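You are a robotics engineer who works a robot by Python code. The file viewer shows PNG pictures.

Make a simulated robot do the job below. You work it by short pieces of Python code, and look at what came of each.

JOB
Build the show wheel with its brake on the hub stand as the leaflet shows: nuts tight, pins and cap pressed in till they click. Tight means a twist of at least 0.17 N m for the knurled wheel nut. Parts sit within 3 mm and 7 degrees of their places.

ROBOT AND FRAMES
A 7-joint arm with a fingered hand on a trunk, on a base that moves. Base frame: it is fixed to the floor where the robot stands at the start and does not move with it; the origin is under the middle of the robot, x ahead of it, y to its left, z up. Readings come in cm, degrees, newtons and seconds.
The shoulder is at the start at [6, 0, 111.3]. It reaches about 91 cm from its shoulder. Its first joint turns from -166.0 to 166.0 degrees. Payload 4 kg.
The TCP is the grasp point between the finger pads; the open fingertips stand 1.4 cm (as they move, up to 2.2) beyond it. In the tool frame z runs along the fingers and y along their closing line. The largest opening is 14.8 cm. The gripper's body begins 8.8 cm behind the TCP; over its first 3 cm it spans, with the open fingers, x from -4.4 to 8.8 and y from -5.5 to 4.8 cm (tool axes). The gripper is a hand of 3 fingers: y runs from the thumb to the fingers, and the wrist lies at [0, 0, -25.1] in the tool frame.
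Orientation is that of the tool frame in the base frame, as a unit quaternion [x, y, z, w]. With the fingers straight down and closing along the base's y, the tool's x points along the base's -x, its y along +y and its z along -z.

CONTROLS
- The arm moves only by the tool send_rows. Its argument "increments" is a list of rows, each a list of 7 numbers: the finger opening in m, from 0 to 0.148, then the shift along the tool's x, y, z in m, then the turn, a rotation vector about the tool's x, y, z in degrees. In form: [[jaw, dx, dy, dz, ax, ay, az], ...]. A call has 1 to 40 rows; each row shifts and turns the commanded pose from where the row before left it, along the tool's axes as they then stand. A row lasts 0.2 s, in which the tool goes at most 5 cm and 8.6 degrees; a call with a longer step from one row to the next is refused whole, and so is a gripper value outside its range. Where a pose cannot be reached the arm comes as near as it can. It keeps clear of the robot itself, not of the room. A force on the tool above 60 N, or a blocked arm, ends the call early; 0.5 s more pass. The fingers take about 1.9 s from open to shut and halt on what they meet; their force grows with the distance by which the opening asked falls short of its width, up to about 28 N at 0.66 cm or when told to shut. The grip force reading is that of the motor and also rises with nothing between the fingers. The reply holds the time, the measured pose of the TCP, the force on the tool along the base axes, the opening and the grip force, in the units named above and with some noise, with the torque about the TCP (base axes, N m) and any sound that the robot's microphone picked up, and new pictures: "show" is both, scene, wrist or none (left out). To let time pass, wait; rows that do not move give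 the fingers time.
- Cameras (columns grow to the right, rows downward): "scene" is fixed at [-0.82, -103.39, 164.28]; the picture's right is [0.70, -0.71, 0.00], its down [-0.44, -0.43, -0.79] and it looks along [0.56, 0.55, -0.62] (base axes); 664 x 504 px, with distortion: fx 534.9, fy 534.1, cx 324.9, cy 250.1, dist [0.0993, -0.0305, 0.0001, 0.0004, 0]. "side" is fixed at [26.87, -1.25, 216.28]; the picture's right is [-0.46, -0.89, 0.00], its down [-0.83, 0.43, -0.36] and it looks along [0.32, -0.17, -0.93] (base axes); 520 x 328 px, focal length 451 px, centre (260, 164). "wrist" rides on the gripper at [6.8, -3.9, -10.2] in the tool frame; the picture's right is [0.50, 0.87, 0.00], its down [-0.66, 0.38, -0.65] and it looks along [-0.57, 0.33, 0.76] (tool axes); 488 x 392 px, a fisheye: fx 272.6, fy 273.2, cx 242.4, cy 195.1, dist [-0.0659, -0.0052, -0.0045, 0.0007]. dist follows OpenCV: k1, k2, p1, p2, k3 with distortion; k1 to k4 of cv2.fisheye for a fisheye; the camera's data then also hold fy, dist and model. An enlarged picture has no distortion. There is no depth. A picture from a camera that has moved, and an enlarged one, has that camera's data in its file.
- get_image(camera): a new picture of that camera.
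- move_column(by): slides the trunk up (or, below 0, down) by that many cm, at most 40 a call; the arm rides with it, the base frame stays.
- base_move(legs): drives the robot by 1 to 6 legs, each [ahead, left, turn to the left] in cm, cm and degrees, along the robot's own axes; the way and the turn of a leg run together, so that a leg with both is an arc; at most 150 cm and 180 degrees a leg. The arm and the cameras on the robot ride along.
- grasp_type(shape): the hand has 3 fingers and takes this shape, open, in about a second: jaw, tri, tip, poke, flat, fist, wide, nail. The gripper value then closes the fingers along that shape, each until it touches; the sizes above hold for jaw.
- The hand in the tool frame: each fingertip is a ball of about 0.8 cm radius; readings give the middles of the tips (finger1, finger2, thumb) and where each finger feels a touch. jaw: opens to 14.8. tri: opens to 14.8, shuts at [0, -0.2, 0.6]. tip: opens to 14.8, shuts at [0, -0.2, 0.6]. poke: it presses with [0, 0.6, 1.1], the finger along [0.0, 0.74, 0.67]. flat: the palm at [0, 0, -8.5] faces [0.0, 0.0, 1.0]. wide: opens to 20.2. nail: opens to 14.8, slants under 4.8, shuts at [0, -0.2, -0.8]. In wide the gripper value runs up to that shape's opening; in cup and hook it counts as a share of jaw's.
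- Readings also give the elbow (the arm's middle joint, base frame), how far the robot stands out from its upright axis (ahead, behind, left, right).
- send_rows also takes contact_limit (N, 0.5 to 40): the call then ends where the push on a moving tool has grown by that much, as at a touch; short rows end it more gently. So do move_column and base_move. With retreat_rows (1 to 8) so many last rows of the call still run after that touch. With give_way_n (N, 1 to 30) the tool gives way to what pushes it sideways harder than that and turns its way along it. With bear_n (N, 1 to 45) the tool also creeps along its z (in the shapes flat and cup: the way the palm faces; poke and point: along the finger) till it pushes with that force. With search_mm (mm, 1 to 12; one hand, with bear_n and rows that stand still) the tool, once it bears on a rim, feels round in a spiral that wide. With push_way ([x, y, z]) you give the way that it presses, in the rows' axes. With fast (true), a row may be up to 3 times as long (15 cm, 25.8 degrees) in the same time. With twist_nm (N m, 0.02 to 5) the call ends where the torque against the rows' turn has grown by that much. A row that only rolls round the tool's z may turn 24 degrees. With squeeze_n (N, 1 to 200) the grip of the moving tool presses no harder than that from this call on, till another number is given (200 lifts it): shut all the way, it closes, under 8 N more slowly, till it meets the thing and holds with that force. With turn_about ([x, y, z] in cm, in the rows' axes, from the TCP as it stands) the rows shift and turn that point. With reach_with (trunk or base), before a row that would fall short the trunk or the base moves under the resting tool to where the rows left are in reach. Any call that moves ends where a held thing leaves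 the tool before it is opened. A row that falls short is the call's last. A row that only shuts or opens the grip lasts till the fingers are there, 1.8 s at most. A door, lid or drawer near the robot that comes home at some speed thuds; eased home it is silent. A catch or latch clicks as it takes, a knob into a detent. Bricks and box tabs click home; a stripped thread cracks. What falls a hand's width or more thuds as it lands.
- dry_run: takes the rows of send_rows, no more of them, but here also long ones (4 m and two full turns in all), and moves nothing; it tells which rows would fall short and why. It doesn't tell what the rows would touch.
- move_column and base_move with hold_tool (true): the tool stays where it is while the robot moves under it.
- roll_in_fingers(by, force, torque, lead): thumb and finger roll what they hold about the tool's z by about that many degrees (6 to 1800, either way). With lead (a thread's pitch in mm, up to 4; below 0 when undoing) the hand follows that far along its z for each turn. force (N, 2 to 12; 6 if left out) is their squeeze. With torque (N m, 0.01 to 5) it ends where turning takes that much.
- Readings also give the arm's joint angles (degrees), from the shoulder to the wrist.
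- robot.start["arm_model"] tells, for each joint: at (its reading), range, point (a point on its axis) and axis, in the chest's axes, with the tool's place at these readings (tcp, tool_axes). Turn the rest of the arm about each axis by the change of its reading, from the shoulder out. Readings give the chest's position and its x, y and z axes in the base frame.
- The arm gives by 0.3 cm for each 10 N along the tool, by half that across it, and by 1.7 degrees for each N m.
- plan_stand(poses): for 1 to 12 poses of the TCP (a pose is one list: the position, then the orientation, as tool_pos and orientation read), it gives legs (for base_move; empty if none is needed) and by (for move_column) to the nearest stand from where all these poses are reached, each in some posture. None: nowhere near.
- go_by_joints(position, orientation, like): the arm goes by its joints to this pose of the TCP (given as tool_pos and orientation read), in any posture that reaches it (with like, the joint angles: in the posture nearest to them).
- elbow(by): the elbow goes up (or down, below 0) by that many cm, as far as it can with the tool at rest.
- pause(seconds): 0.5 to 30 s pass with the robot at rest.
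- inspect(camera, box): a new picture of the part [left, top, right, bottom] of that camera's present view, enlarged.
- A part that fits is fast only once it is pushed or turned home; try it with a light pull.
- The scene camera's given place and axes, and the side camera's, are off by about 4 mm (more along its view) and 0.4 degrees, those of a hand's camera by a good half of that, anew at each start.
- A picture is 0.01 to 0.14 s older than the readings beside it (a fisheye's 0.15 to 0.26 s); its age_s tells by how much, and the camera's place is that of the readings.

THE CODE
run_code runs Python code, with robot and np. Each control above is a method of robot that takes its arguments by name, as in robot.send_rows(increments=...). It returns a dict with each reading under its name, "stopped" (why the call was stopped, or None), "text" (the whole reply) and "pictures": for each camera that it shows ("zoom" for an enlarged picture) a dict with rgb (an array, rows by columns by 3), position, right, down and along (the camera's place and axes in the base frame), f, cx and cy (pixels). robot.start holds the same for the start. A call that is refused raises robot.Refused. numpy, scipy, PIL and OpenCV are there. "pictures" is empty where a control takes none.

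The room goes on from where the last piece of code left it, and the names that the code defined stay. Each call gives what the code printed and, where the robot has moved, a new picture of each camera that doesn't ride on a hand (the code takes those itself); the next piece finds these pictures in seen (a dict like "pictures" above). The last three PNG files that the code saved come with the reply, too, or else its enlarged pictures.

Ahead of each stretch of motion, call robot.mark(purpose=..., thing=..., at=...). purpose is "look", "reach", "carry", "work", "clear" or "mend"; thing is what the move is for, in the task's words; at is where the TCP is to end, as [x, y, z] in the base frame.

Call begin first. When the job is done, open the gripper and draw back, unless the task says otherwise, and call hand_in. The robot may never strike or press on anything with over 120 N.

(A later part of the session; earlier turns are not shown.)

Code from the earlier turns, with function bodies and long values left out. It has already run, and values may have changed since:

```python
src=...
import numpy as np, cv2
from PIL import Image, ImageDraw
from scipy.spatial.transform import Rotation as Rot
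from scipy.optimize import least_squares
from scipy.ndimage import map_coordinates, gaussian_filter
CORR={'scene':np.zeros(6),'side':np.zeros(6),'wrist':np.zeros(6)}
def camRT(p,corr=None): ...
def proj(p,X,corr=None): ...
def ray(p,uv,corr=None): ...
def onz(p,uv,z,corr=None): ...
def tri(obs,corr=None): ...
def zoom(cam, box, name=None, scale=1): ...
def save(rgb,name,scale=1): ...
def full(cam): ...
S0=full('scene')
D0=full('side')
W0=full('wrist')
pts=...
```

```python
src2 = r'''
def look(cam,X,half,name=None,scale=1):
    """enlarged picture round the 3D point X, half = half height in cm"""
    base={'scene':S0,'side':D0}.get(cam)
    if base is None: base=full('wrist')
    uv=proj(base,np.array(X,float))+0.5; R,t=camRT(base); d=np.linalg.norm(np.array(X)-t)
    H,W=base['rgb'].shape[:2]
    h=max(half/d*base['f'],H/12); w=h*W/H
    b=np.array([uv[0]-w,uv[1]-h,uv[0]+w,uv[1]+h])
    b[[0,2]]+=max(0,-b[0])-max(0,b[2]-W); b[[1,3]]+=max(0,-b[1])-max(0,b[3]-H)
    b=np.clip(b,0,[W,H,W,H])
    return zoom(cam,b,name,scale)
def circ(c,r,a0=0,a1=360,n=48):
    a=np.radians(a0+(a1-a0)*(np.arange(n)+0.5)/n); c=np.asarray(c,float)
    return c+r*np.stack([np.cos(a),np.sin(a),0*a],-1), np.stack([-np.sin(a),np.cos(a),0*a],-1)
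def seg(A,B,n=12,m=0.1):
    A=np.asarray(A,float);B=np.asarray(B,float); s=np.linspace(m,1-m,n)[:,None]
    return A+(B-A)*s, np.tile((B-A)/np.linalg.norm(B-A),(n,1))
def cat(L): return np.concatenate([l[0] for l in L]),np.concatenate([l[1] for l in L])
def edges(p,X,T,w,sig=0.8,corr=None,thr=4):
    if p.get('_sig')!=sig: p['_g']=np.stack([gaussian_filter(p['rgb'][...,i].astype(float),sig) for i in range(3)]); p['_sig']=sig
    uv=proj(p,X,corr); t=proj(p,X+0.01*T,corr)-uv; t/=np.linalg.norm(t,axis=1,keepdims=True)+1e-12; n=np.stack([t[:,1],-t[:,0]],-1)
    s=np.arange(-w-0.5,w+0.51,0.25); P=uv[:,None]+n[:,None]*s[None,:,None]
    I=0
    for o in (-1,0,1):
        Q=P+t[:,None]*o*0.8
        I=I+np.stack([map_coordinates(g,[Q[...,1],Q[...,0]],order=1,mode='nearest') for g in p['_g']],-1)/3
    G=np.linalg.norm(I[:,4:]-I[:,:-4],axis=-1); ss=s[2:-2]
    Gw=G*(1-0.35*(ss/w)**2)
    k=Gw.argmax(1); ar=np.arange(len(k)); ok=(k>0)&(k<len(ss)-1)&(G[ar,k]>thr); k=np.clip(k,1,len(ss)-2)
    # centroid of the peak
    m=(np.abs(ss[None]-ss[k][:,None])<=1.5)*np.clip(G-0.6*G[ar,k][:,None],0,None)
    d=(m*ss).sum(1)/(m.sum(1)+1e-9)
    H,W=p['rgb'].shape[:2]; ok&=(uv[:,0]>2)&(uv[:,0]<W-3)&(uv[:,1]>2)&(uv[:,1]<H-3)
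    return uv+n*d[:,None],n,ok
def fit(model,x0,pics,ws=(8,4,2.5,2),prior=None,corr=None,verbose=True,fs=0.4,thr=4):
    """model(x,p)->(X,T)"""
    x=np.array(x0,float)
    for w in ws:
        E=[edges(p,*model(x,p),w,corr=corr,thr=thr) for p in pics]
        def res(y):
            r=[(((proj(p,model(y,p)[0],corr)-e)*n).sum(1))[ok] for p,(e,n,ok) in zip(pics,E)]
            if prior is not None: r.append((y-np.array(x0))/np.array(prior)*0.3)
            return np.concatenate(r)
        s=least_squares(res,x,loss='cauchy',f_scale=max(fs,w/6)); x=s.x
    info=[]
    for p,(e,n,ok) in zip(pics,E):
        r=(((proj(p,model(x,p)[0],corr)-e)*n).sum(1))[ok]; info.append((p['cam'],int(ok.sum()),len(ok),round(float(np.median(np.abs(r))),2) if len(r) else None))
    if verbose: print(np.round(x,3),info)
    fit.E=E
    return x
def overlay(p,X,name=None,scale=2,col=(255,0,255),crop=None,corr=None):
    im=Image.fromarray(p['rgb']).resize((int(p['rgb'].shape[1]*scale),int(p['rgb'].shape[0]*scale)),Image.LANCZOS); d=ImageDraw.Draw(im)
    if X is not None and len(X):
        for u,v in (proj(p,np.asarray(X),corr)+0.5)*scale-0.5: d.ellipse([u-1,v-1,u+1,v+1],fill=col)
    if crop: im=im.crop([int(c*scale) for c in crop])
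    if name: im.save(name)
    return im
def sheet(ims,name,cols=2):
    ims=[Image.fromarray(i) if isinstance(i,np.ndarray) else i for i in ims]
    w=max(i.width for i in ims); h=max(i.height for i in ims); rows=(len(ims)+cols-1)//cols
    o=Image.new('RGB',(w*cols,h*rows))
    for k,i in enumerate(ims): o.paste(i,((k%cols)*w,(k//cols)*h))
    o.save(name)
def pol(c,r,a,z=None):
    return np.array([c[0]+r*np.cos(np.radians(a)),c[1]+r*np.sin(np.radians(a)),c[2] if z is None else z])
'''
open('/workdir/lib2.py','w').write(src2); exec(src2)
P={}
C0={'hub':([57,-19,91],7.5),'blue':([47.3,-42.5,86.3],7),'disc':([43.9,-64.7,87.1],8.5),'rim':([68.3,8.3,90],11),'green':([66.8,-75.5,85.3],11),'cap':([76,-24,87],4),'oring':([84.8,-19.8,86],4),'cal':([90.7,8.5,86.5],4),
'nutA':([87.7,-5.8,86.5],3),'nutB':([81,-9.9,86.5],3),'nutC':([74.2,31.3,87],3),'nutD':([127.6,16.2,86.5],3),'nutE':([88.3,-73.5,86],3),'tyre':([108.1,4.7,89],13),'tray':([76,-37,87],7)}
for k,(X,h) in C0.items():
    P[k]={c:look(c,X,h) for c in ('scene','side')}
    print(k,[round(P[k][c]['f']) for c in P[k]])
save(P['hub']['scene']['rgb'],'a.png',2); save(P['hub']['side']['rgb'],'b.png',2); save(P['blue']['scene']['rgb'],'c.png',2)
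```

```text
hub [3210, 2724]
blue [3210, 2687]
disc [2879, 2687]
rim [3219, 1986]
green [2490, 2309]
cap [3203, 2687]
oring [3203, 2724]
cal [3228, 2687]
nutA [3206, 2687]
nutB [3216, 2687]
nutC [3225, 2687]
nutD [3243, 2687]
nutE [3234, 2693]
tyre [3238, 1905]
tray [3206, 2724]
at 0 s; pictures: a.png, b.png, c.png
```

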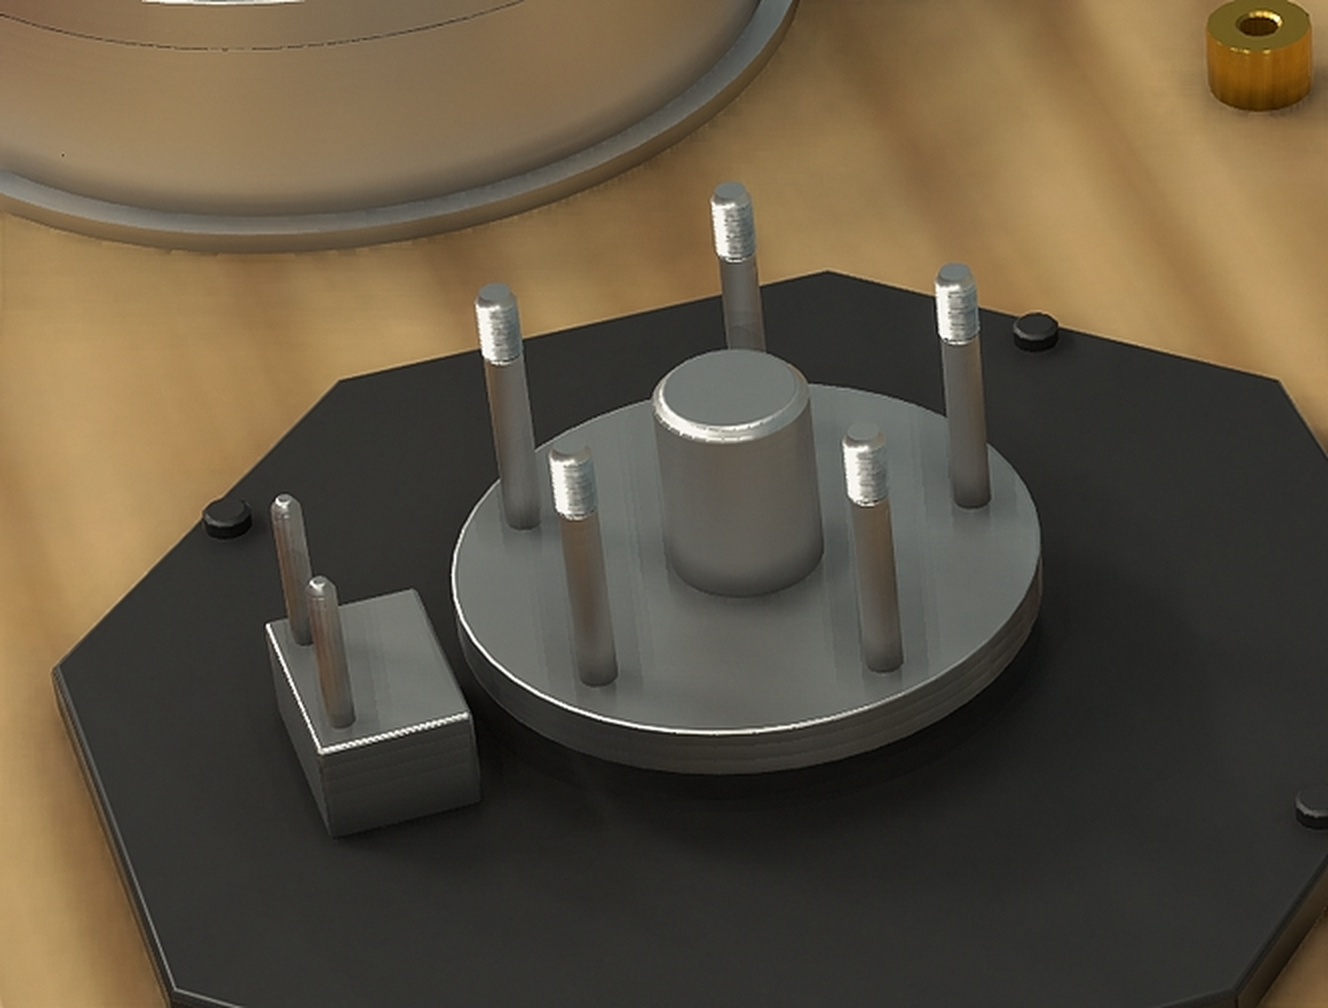

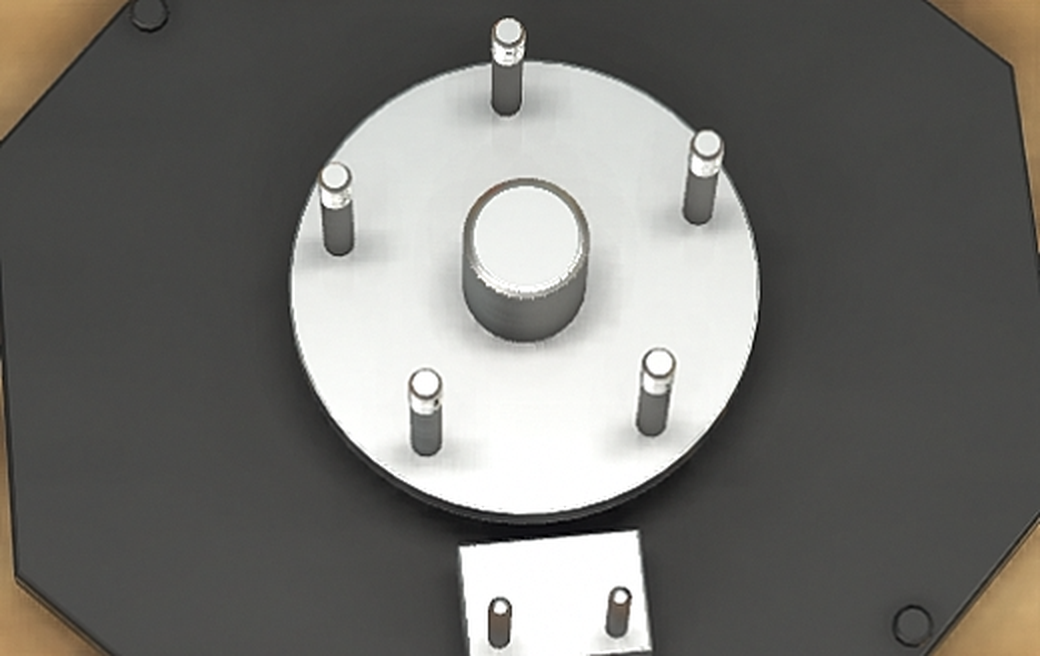

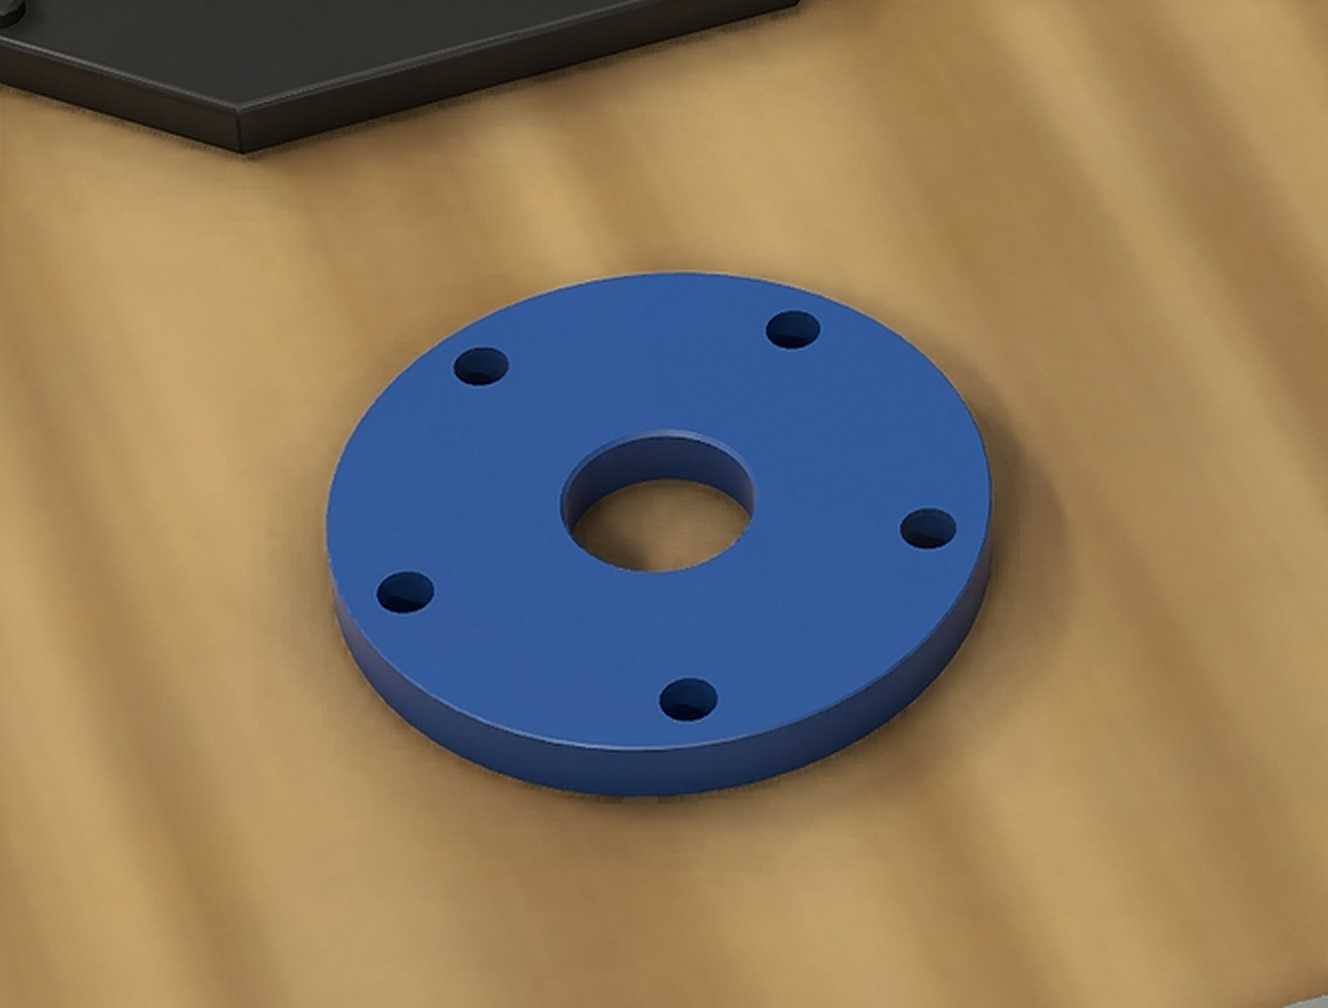

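```python
def gray(p): return gaussian_filter(p['rgb'].astype(float).max(-1),1.0)
def samp(img,uv): return map_coordinates(img,[uv[...,1],uv[...,0]],order=1,mode='nearest')
def find_pent(p,c,R,rh,span=1.0,z=None):
    g=gray(p); best=None
    a8=np.radians(np.arange(8)*45); ring=np.stack([np.cos(a8),np.sin(a8),0*a8],-1)
    for RR in R:
      for ph in np.arange(0,72,1.5):
        H=np.array([pol([0,0,0],RR,ph+72*i) for i in range(5)])
        d=np.arange(-span,span+.01,0.1); G=np.stack(np.meshgrid(d,d,[0.]),-1).reshape(-1,3)+np.array(c)
        X=G[:,None,None]+H[None,:,None]
        i=samp(g,proj(p,X+ring*rh*0.6)).mean((2)); o=samp(g,proj(p,X+ring*rh*1.4)).min(2)
        s=((o-i)/(o+i+1)).sum(1); k=s.argmax()
        if best is None or s[k]>best[0]: best=(s[k],G[k],RR,ph)
    return best
OBS={}
for key,k,c,R,rh in [('blue','blue',C0['blue'][0],[4.4,4.5,4.6],0.48),('disc','disc',C0['disc'][0],[4.4,4.5,4.6],0.48),('rimS','rim',[68.3,8.3,91.6],[4.4,4.5,4.6],0.48),('rimP','rim',[68.3,8.3,91.6],np.arange(8.4,9.3,0.15),0.35),('green','green',C0['green'][0],np.arange(8.4,9.3,0.15),0.35)]:
    for cam in ('scene','side'):
        p=P[k][cam]; b=find_pent(p,c,R,rh,0.6); print(key,cam,np.round(b[0],2),b[1],b[2],b[3])
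        x=fit(lambda x,p:cat([circ(pol([x[0],x[1],c[2]],x[2],x[3]+72*i),x[4],n=24) for i in range(5)]),[b[1][0],b[1][1],b[2],b[3],rh],[p],ws=(5,3,2))
        L=[]
        for i in range(5):
            h=pol([x[0],x[1],c[2]],x[2],x[3]+72*i)
            y=fit(lambda y,p:circ([y[0],y[1],c[2]],y[2],n=32),[h[0],h[1],x[4]],[p],ws=(3,2),verbose=False)
            L.append(proj(p,np.array([y[0],y[1],c[2]])))
        OBS[key,cam]=(p,np.array(L),x)
```

```text
blue scene 2.62 [ 47.3 -42.3  86.3] 4.6 18.0
[ 47.411 -42.286   4.629  18.253   0.472] [('scene', 120, 120, 0.21)]
blue side 2.69 [ 47.4 -42.5  86.3] 4.6 18.0
[ 47.41  -42.562   4.599  18.546   0.468] [('side', 120, 120, 0.04)]
disc scene 3.29 [ 43.8 -64.5  87.1] 4.6 10.5
[ 43.915 -64.524   4.621  10.595   0.472] [('scene', 120, 120, 0.15)]
disc side 3.06 [ 44.  -64.6  87.1] 4.6 10.5
[ 44.065 -64.638   4.6    10.912   0.465] [('side', 120, 120, 0.05)]
rimS scene 1.6 [68.5  8.5 91.6] 4.6 37.5
[68.541  8.531  4.62  38.214  0.466] [('scene', 120, 120, 0.21)]
rimS side 2.61 [68.3  8.4 91.6] 4.6 39.0
[68.324  8.379  4.578 38.485  0.461] [('side', 120, 120, 0.05)]
rimP scene 0.75 [68.5  8.5 91.6] 9.300000000000002 37.5
[68.54   8.532  9.244 38.23   0.34 ] [('scene', 120, 120, 0.41)]
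rimP side 1.95 [68.3  8.4 91.6] 9.150000000000002 39.0
[68.324  8.378  9.158 38.513  0.342] [('side', 120, 120, 0.06)]
green scene 2.11 [ 67.2 -75.1  85.3] 9.300000000000002 10.5
[ 67.21  -75.061   9.294  10.225   0.372] [('scene', 120, 120, 0.33)]
green side 1.86 [ 67.  -75.6  85.3] 9.300000000000002 10.5
[ 67.031 -75.562   9.234  10.543   0.364] [('side', 120, 120, 0.07)]
at 0 s; pictures: none, as the robot has not moved
```

```python
keys=['blue','disc','rimS','rimP','green']
def unpack(v):
    corr={'scene':v[0:6],'side':v[6:12],'wrist':np.zeros(6)}
    R1,R2=v[12:14]; o={}
    o['blue']=(v[14:17],R1,v[17]); o['disc']=(v[18:21],R1,v[21]); o['rimS']=(v[22:25],R1,v[25]); o['rimP']=(v[22:25],R2,v[25]); o['green']=(v[26:29],R2,v[29])
    return corr,o
def resBA(v):
    corr,o=unpack(v); r=[]
    for k in keys:
        c,R,ph=o[k]; H=np.array([pol(c,R,ph+72*i) for i in range(5)])
        for cam in ('scene','side'):
            p,L,_=OBS[k,cam]; r.append((proj(p,H,corr)-L).ravel()/0.15)
    r.append(v[:12]/np.array([.3,.3,.5,.3,.3,.3]*2))
    return np.concatenate(r)
v0=np.r_[np.zeros(12),4.6,9.2,47.4,-42.4,86.3,18.4,44,-64.6,87.1,10.7,68.4,8.4,91.6,38.3,67.1,-75.3,85.3,10.4]
s=least_squares(resBA,v0); v=s.x
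cov=np.linalg.inv(s.jac.T@s.jac); sd=np.sqrt(np.diag(cov))
print(np.round(v,3)); print(np.round(sd,3)); print('rms',np.sqrt(np.mean(s.fun[:-12]**2))*0.15)
print(np.round(s.fun[:-12].reshape(5,2,10)*0.15,2))
```

```text
[ 5.9000e-02 -3.0000e-03  1.9900e-01 -1.3100e-01  1.6000e-01 -2.2400e-01
  3.8000e-02  5.4000e-02 -1.8200e-01  1.3700e-01  2.0000e-03  1.7100e-01
  4.6130e+00  9.2260e+00  4.7573e+01 -4.2743e+01  8.6141e+01  1.8368e+01
  4.4151e+01 -6.4871e+01  8.6938e+01  1.0712e+01  6.8847e+01  8.3250e+00
  9.0987e+01  3.8355e+01  6.6992e+01 -7.5582e+01  8.5739e+01  1.0347e+01]
[0.265 0.285 0.362 0.02  0.128 0.101 0.293 0.253 0.383 0.039 0.067 0.151
 0.019 0.039 0.266 0.259 0.436 0.164 0.263 0.264 0.434 0.164 0.351 0.372
 0.423 0.162 0.31  0.309 0.439 0.163]
rms 0.026079273620236983
[[[-0.01  0.02  0.   -0.01 -0.01  0.02 -0.03  0.03 -0.02 -0.01]
  [-0.04 -0.02 -0.02 -0.01  0.01 -0.05  0.02 -0.04  0.02 -0.02]]

 [[ 0.03 -0.04  0.   -0.    0.03 -0.02  0.04  0.02 -0.02 -0.01]
  [-0.01  0.05 -0.02  0.03 -0.   -0.05  0.01  0.03  0.04  0.08]]

 [[-0.02  0.    0.05 -0.    0.01 -0.02 -0.04 -0.    0.03 -0.01]
  [-0.01  0.    0.01  0.02  0.06 -0.    0.01 -0.02 -0.05 -0.04]]

 [[-0.05  0.03  0.06  0.02 -0.01  0.   -0.01 -0.03 -0.01  0.  ]
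  [ 0.01 -0.    0.01  0.02 -0.04  0.03  0.01  0.04 -0.01 -0.02]]

 [[ 0.   -0.03 -0.01 -0.03  0.01  0.02 -0.04  0.02  0.01  0.02]
  [ 0.01  0.01 -0.05 -0.01  0.04 -0.03  0.01 -0.01 -0.02 -0.01]]]
at 0 s; pictures: none, as the robot has not moved
```

```python
np.set_printoptions(suppress=True,linewidth=160,precision=3)
CORR['scene']=v[0:6].copy(); CORR['side']=v[6:12].copy()
vBA=v.copy()
ps,pd=P['hub']['scene'],P['hub']['side']
h=lambda a:(np.array(a)+0.5)/2-0.5
for n,a,b in [('studtop far',(954,271),(508,31)),('stud L',(730,189),(335,177)),('stud NL',(494,290),(425,383)),('stud NR',(570,452),(659,362)),('stud R',(863,430),(707,143)),('boss',(730,388),(526,237)),('pinL',(283,498),(499,606)),('pinR',(318,581),(620,596)),('blk far L',(414,590),(459,546)),('blk far R',(468,714),(639,531))]:
    X,e=tri([(ps,h(a)),(pd,h(b))]); print(n,X,np.round(e,3))
P['blk']={c:look(c,[49.5,-16,89],3) for c in ('scene','side')}
save(P['blk']['side']['rgb'],'a.png',2); save(P['tray']['scene']['rgb'],'b.png',2); save(P['tray']['side']['rgb'],'c.png',2)
```

```text
studtop far [ 62.905 -21.797  94.375] [0.003 0.003]
stud L [ 61.629 -16.527  94.39 ] [0.025 0.025]
stud NL [ 56.238 -16.073  94.399] [0.015 0.015]
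stud NR [ 54.17  -21.105  94.21 ] [0.014 0.014]
stud R [ 58.277 -24.619  94.389] [0.007 0.007]
boss [ 58.644 -20.022  92.861] [0.021 0.021]
pinL [ 51.363 -15.438  91.671] [0.008 0.008]
pinR [ 50.268 -18.041  91.655] [0.015 0.015]
blk far L [ 53.772 -15.663  88.299] [0.017 0.017]
blk far R [ 52.073 -19.645  88.363] [0.022 0.022]
at 0 s; pictures: a.png, b.png, c.png
```

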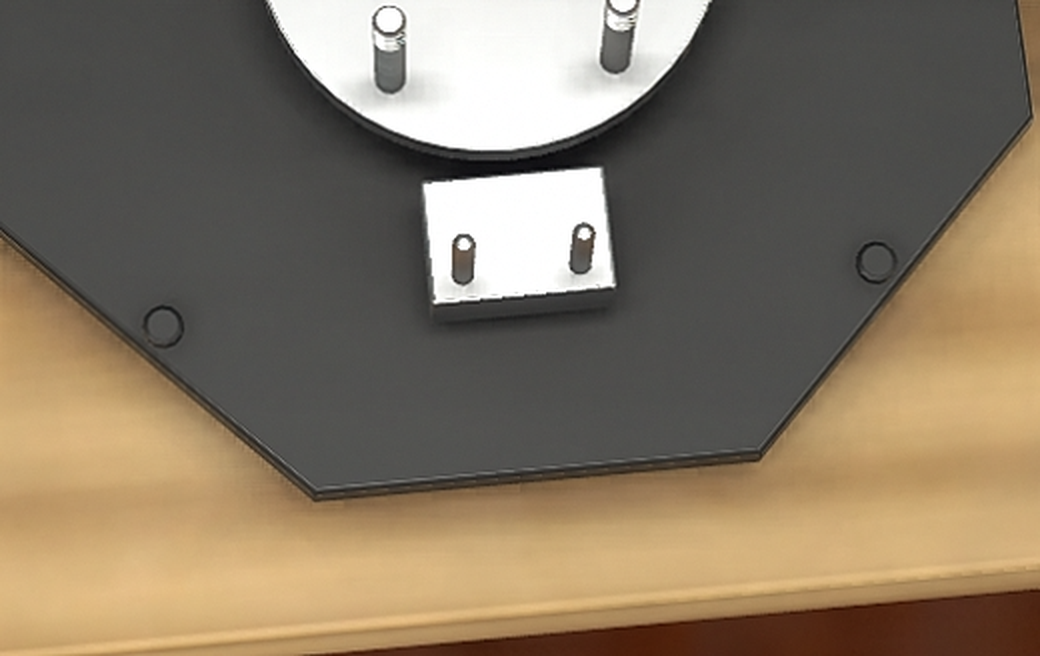

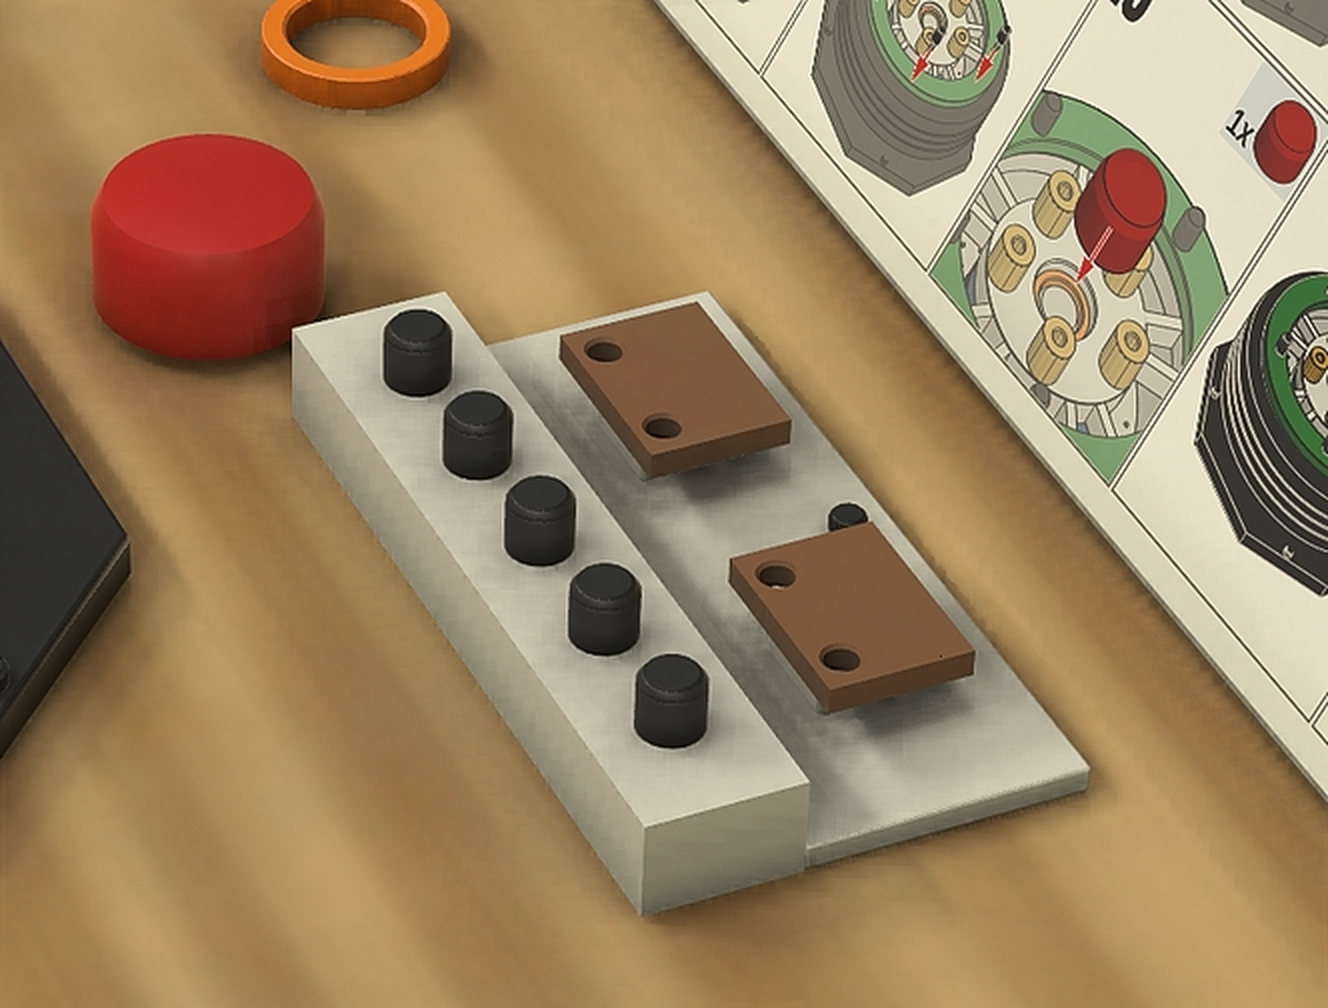

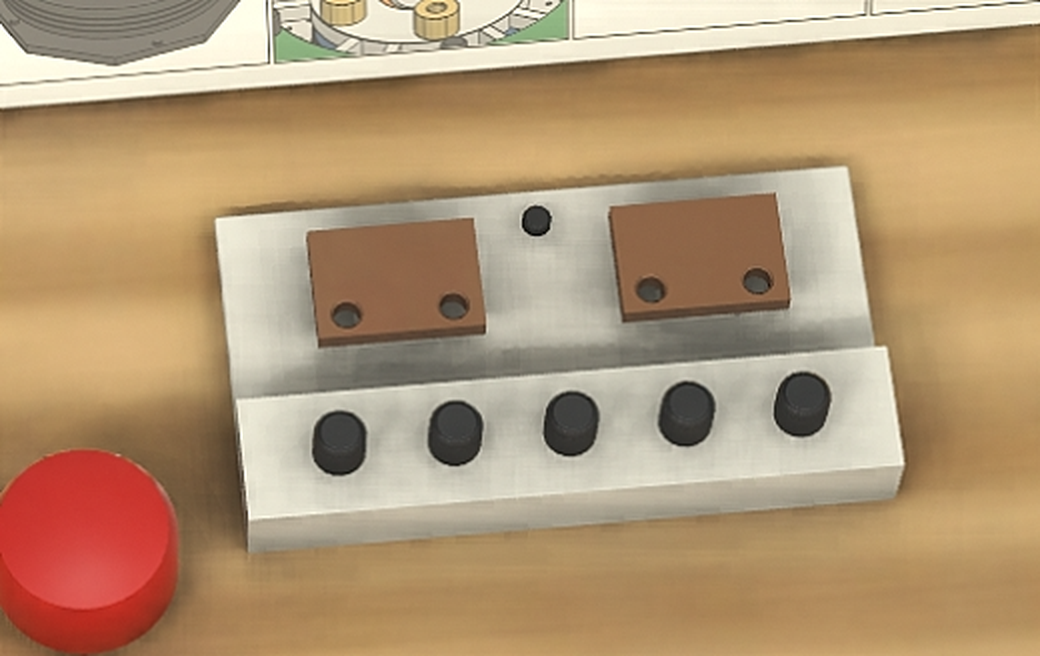

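```python
ps,pd=P['tray']['scene'],P['tray']['side']
T={}
for n,a,b in [('padL FL',(696,303),(308,232)),('padL FR',(789,419),(473,219)),('padL NR',(651,454),(486,324)),('padL NL',(561,335),(318,338)),('padL NRb',(651,477),(485,333)),('padR FL',(874,522),(610,207)),('padR FR',(974,651),(776,194)),('padR NR',(830,689),(791,299)),('padR NL',(730,558),(623,313)),
  ('bar NL',(293,328),(248,519)),('bar NR',(645,827),(904,463)),('bar FR',(808,783),(887,347)),('bar FL',(445,292),(237,399)),('bar NRb',(642,915),(896,496)),('tray FR',(1089,768),(848,167)),('tray FL',(709,292),(216,218)),
  ('pin1',(417,326),(340,429)),('pin2',(478,408),(457,419)),('pin3',(541,493),(573,410)),('pin4',(606,581),(689,400)),('pin5',(673,672),(805,390))]:
    X,e=tri([(ps,h(a)),(pd,h(b))]); T[n]=X; print(n,X,np.round(e,3))
def rect(c,yaw,a,b):
    u=np.array([np.cos(np.radians(yaw)),np.sin(np.radians(yaw)),0]); w=np.array([-u[1],u[0],0]); c=np.asarray(c,float)
    return [c+u*a*i+w*b*j for i,j in ((1,1),(1,-1),(-1,-1),(-1,1))],u,w
def padmodel(x,p):
    K,u,w=rect(x[:3],x[3],x[4],x[5]); L=[seg(K[i],K[(i+1)%4],16) for i in range(4)]
    for sg in (1,-1): L.append(circ(x[:3]+u*x[6]+w*sg*x[7],x[8],n=20))
    return cat(L)
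M={}
for k in ('padL','padR'):
    c=np.mean([T[k+' '+s] for s in ('FL','FR','NR','NL')],0)
    M[k]=fit(padmodel,[*c,-22.7,1.5,2.15,-0.95,1.4,0.38],[ps,pd],ws=(3,2,2))
sheet([overlay(ps,np.concatenate([padmodel(M[k],ps)[0] for k in M]),scale=3,crop=(260,130,520,380)),overlay(pd,np.concatenate([padmodel(M[k],ps)[0] for k in M]),scale=3,crop=(140,80,410,200))],'a.png')
sheet([Image.fromarray(P[k][c]['rgb']).crop((W//2-130,H//2-110,W//2+130,H//2+110)).resize((520,440),Image.LANCZOS) for k in ('cal','oring','cap') for c,W,H in (('scene',664,504),('side',520,328))],'b.png',2)
```

```text
padL FL [ 81.248 -33.616  87.138] [0.003 0.003]
padL FR [ 79.552 -37.639  87.165] [0.014 0.014]
padL NR [ 76.724 -36.464  87.172] [0.016 0.016]
padL NL [ 78.444 -32.404  87.134] [0.025 0.025]
padL NRb [ 76.736 -36.474  86.593] [0.02 0.02]
padR FL [ 78.209 -41.027  87.117] [0.032 0.032]
padR FR [ 76.466 -45.069  87.151] [0.017 0.017]
padR NR [ 73.63  -43.878  87.166] [0.019 0.019]
padR NL [ 75.345 -39.799  87.136] [0.02 0.02]
bar NL [ 74.751 -28.361  87.15 ] [0.015 0.015]
bar NR [ 68.192 -44.1    87.152] [0.005 0.005]
bar FR [ 71.265 -45.401  87.144] [0.012 0.012]
bar FL [ 77.865 -29.698  87.155] [0.006 0.006]
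bar NRb [ 68.162 -44.141  85.029] [0. 0.]
tray FR [ 76.883 -47.723  85.542] [0.018 0.018]
tray FL [ 83.464 -32.06   85.498] [0.016 0.016]
pin1 [ 75.346 -31.341  88.44 ] [0.026 0.026]
pin2 [ 74.186 -34.131  88.455] [0.023 0.023]
pin3 [ 73.031 -36.901  88.446] [0.009 0.009]
pin4 [ 71.881 -39.677  88.448] [0.009 0.009]
pin5 [ 70.724 -42.453  88.459] [0.012 0.012]
[ 79.023 -35.02   87.141 -22.514   1.557   2.218  -0.983   1.409   0.386] [('scene', 104, 104, 0.22), ('side', 104, 104, 0.17)]
[ 75.934 -42.426  87.143 -22.644   1.556   2.215  -0.978   1.405   0.381] [('scene', 104, 104, 0.16), ('side', 104, 104, 0.21)]
at 0 s; pictures: a.png, b.png
```

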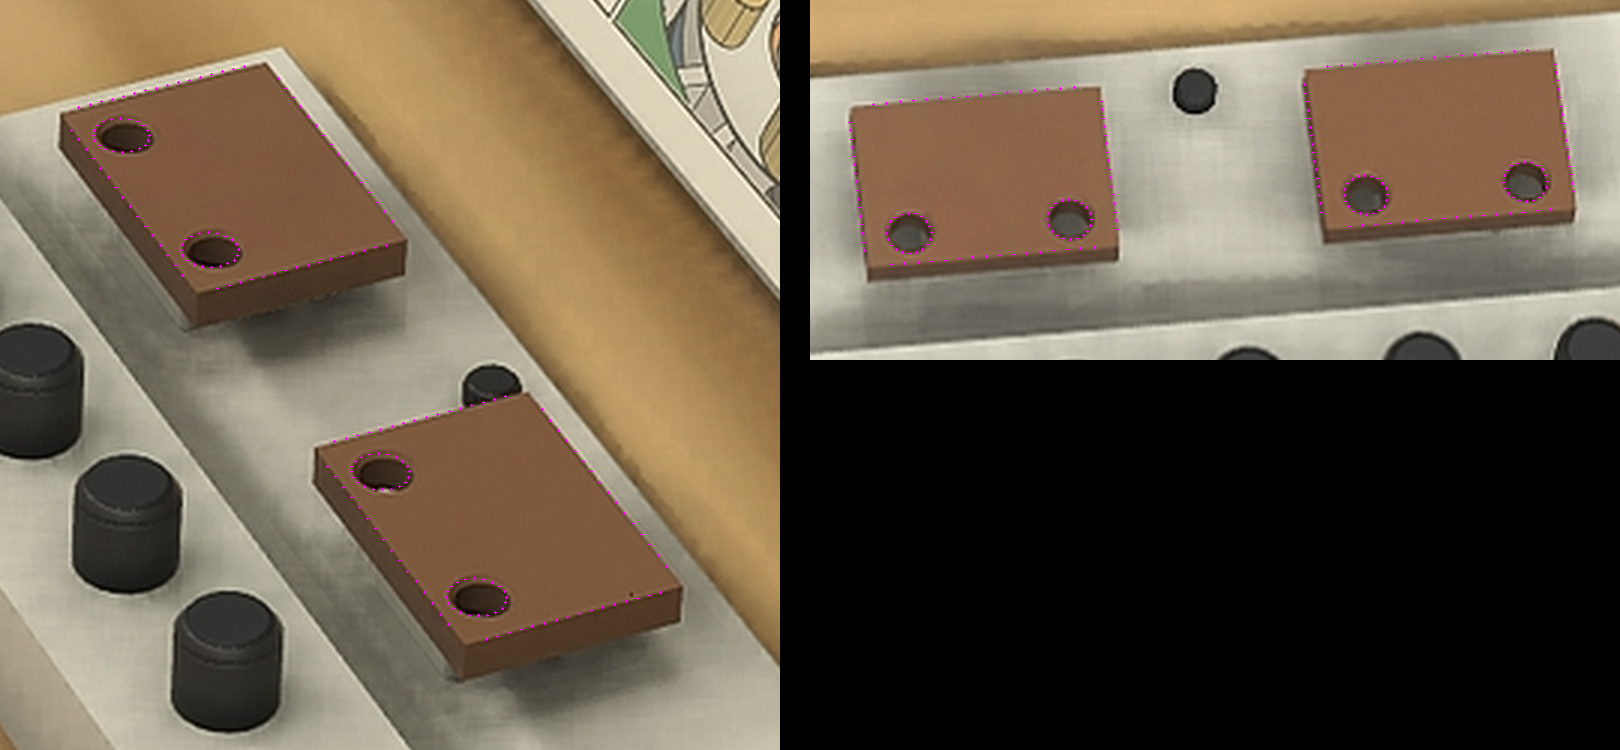

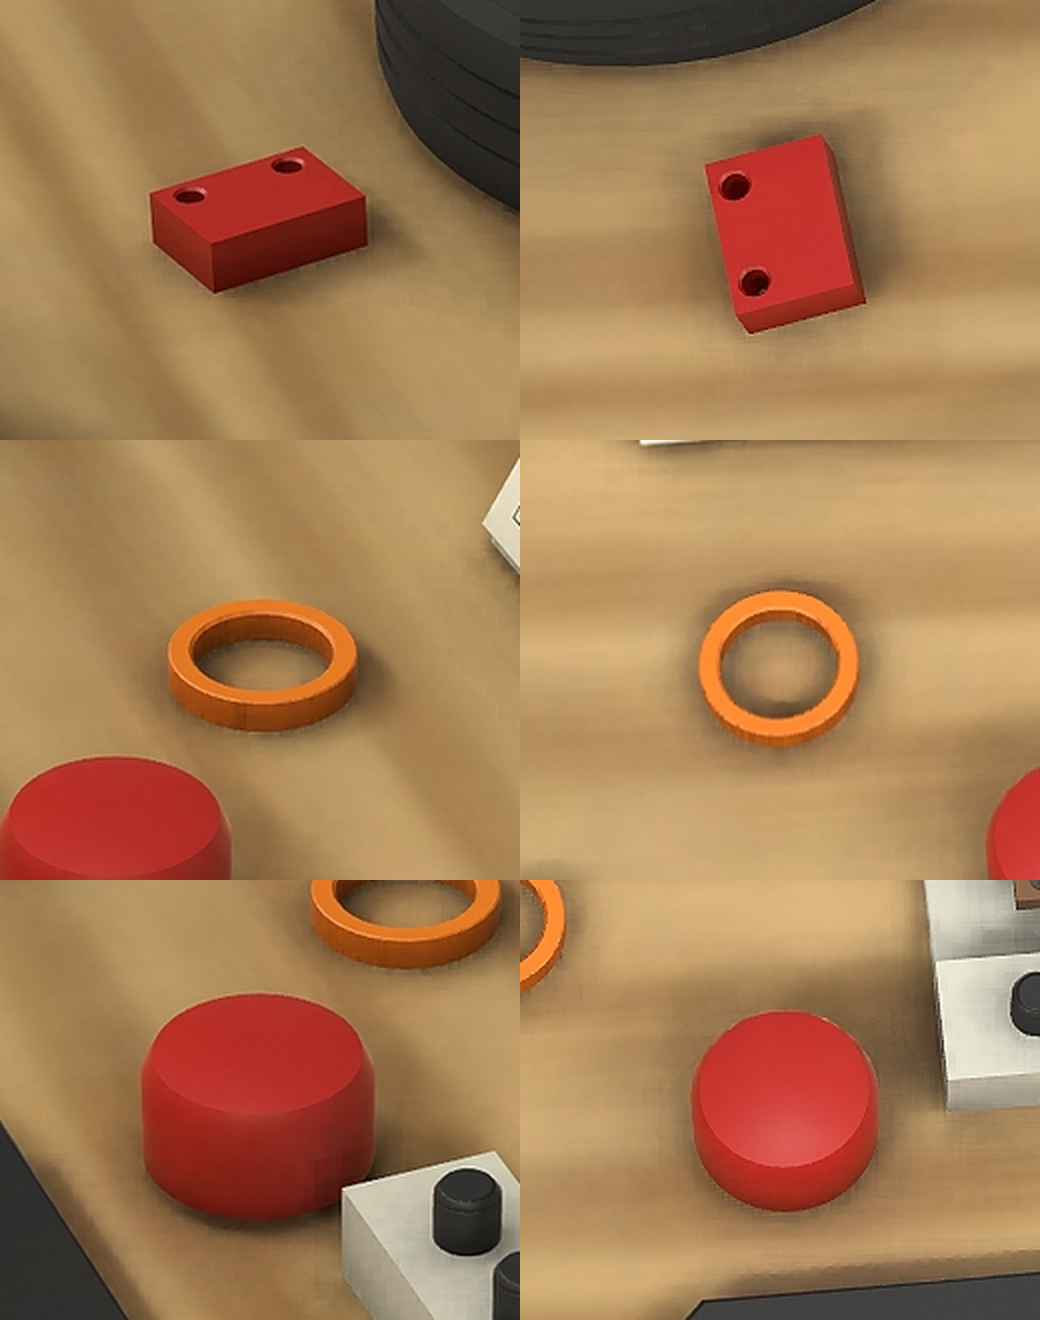

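```python
def cp(cam,a):  # from the sheet's cell to picture pixel
    W,H=(664,504) if cam=='scene' else (520,328)
    return h(a)+[W//2-130,H//2-110]
ps,pd=P['cal']['scene'],P['cal']['side']
K=[]
for a,b in [((303,147),(706,165)),((367,196),(822,135)),((212,242),(854,284)),((150,193),(737,315)),((215,293),(867,303))]:
    X,e=tri([(ps,cp('scene',a)),(pd,cp('side',(b[0]-520,b[1])))]); K.append(X); print(X,np.round(e,3))
c=np.mean(K[:4],0); d=K[1]-K[0]; yaw=np.degrees(np.arctan2(d[1],d[0]))
M['cal']=fit(padmodel,[*c,yaw,1.55,2.2,-0.98,1.4,0.38],[ps,pd],ws=(3,2,2))
def viewaz(p,c):
    R,t=camRT(p); return np.degrees(np.arctan2(t[1]-c[1],t[0]-c[0]))
def ringmodel(x,p):  # x,y,ztop,ro,ri,zbot
    a=viewaz(p,x); L=[circ(x[:3],x[3],n=48),circ(x[:3],x[4],n=36)]
    if p['cam']=='scene': L.append(circ([x[0],x[1],x[5]],x[3],a-70,a+70,n=24))
    return cat(L)
def two(k): return [P[k]['scene'],P[k]['side']]
X,e=tri([(two('oring')[0],cp('scene',(262,651-440))),(two('oring')[1],cp('side',(779-520,663-440)))]); print(X,e)
M['oring']=fit(ringmodel,[*X,2.1,1.6,85.03],two('oring'),ws=(4,2,2))
X,e=tri([(two('cap')[0],cp('scene',(258,1054-880))),(two('cap')[1],cp('side',(784-520,1088-880)))]); print(X,e)
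def capmodel(x,p):
    a=viewaz(p,x); return cat([circ(x[:3],x[3],n=48),circ([x[0],x[1],x[5]],x[4],a-70,a+70,n=24)])
M['cap']=fit(capmodel,[*X,2.2,2.4,85.5],two('cap'),ws=(6,4,2,2))
o=unpack(vBA)[1]
M['blue']=fit(ringmodel,[*o['blue'][0],5.5,1.6,85.03],two('blue'),ws=(8,4,2,2))
M['hat']=fit(ringmodel,[*o['disc'][0],5.5,1.6,85.8],two('disc'),ws=(8,4,2,2))
M['rotor']=fit(capmodel,[*o['disc'][0][:2],85.7,7.6,7.6,85.03],two('disc'),ws=(10,4,2,2))
M['green']=fit(ringmodel,[*o['green'][0],10.9,8.2,85.03],two('green'),ws=(10,4,2,2))
M['rim']=fit(lambda x,p:cat([circ(x[:3],r,n=60) for r in x[3:]]),[*o['rimS'][0],10.1,8.4,5.8,2.2],two('rim'),ws=(8,4,2,2))
ims=[]
for k,kk,m in (('oring','oring',ringmodel),('cap','cap',capmodel),('disc','rotor',capmodel),('green','green',ringmodel)):
    ims.append(overlay(P[k]['scene'],m(M[kk],P[k]['scene'])[0],scale=1))
sheet(ims,'a.png')
sheet([Image.fromarray(P[k][c]['rgb']).crop((W//2-70,H//2-60,W//2+70,H//2+60)).resize((280,240),Image.LANCZOS) for c,W,H in (('scene',664,504),('side',520,328)) for k in ('nutA','nutB','nutC','nutD','nutE')],'b.png',5)
sheet([P['tyre']['scene']['rgb'],P['tyre']['side']['rgb']],'c.png')
```

```text
[93.551  9.501 86.378] [0.012 0.012]
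[92.967  6.475 86.355] [0.042 0.042]
[88.639  7.343 86.414] [0.035 0.035]
[89.24  10.366 86.395] [0.011 0.011]
[88.643  7.345 84.997] [0.021 0.021]
[  91.106    8.455   86.384 -101.244    1.559    2.208   -0.899    1.397    0.391] [('scene', 104, 104, 0.12), ('side', 104, 104, 0.14)]
[ 85.156 -19.983  85.752] [0.01357388066484641, 0.013573880664849106]
[ 85.171 -19.959  85.729   2.095   1.577  84.994] [('scene', 108, 108, 0.25), ('side', 84, 84, 0.18)]
[ 76.278 -24.364  87.778] [0.000845739139281215, 0.0008457391392617692]
[ 76.264 -24.354  87.811   2.207   2.457  85.321] [('scene', 70, 72, 0.11), ('side', 72, 72, 0.1)]
[ 47.556 -42.742  86.1     5.603   1.623  84.974] [('scene', 108, 108, 0.24), ('side', 84, 84, 0.24)]
[ 44.149 -64.87   86.877   5.714   1.597  85.601] [('scene', 104, 108, 0.3), ('side', 81, 84, 0.19)]
[ 44.145 -64.863  85.682   7.907   7.898  85.663] [('scene', 72, 72, 0.12), ('side', 72, 72, 0.21)]
[ 66.972 -75.575  85.69   11.115   8.321  85.705] [('scene', 108, 108, 0.26), ('side', 84, 84, 0.22)]
[68.828  8.331 90.935 10.215  8.422  5.811  2.208] [('scene', 235, 240, 0.28), ('side', 239, 240, 0.23)]
at 0 s; pictures: a.png, b.png, c.png
```

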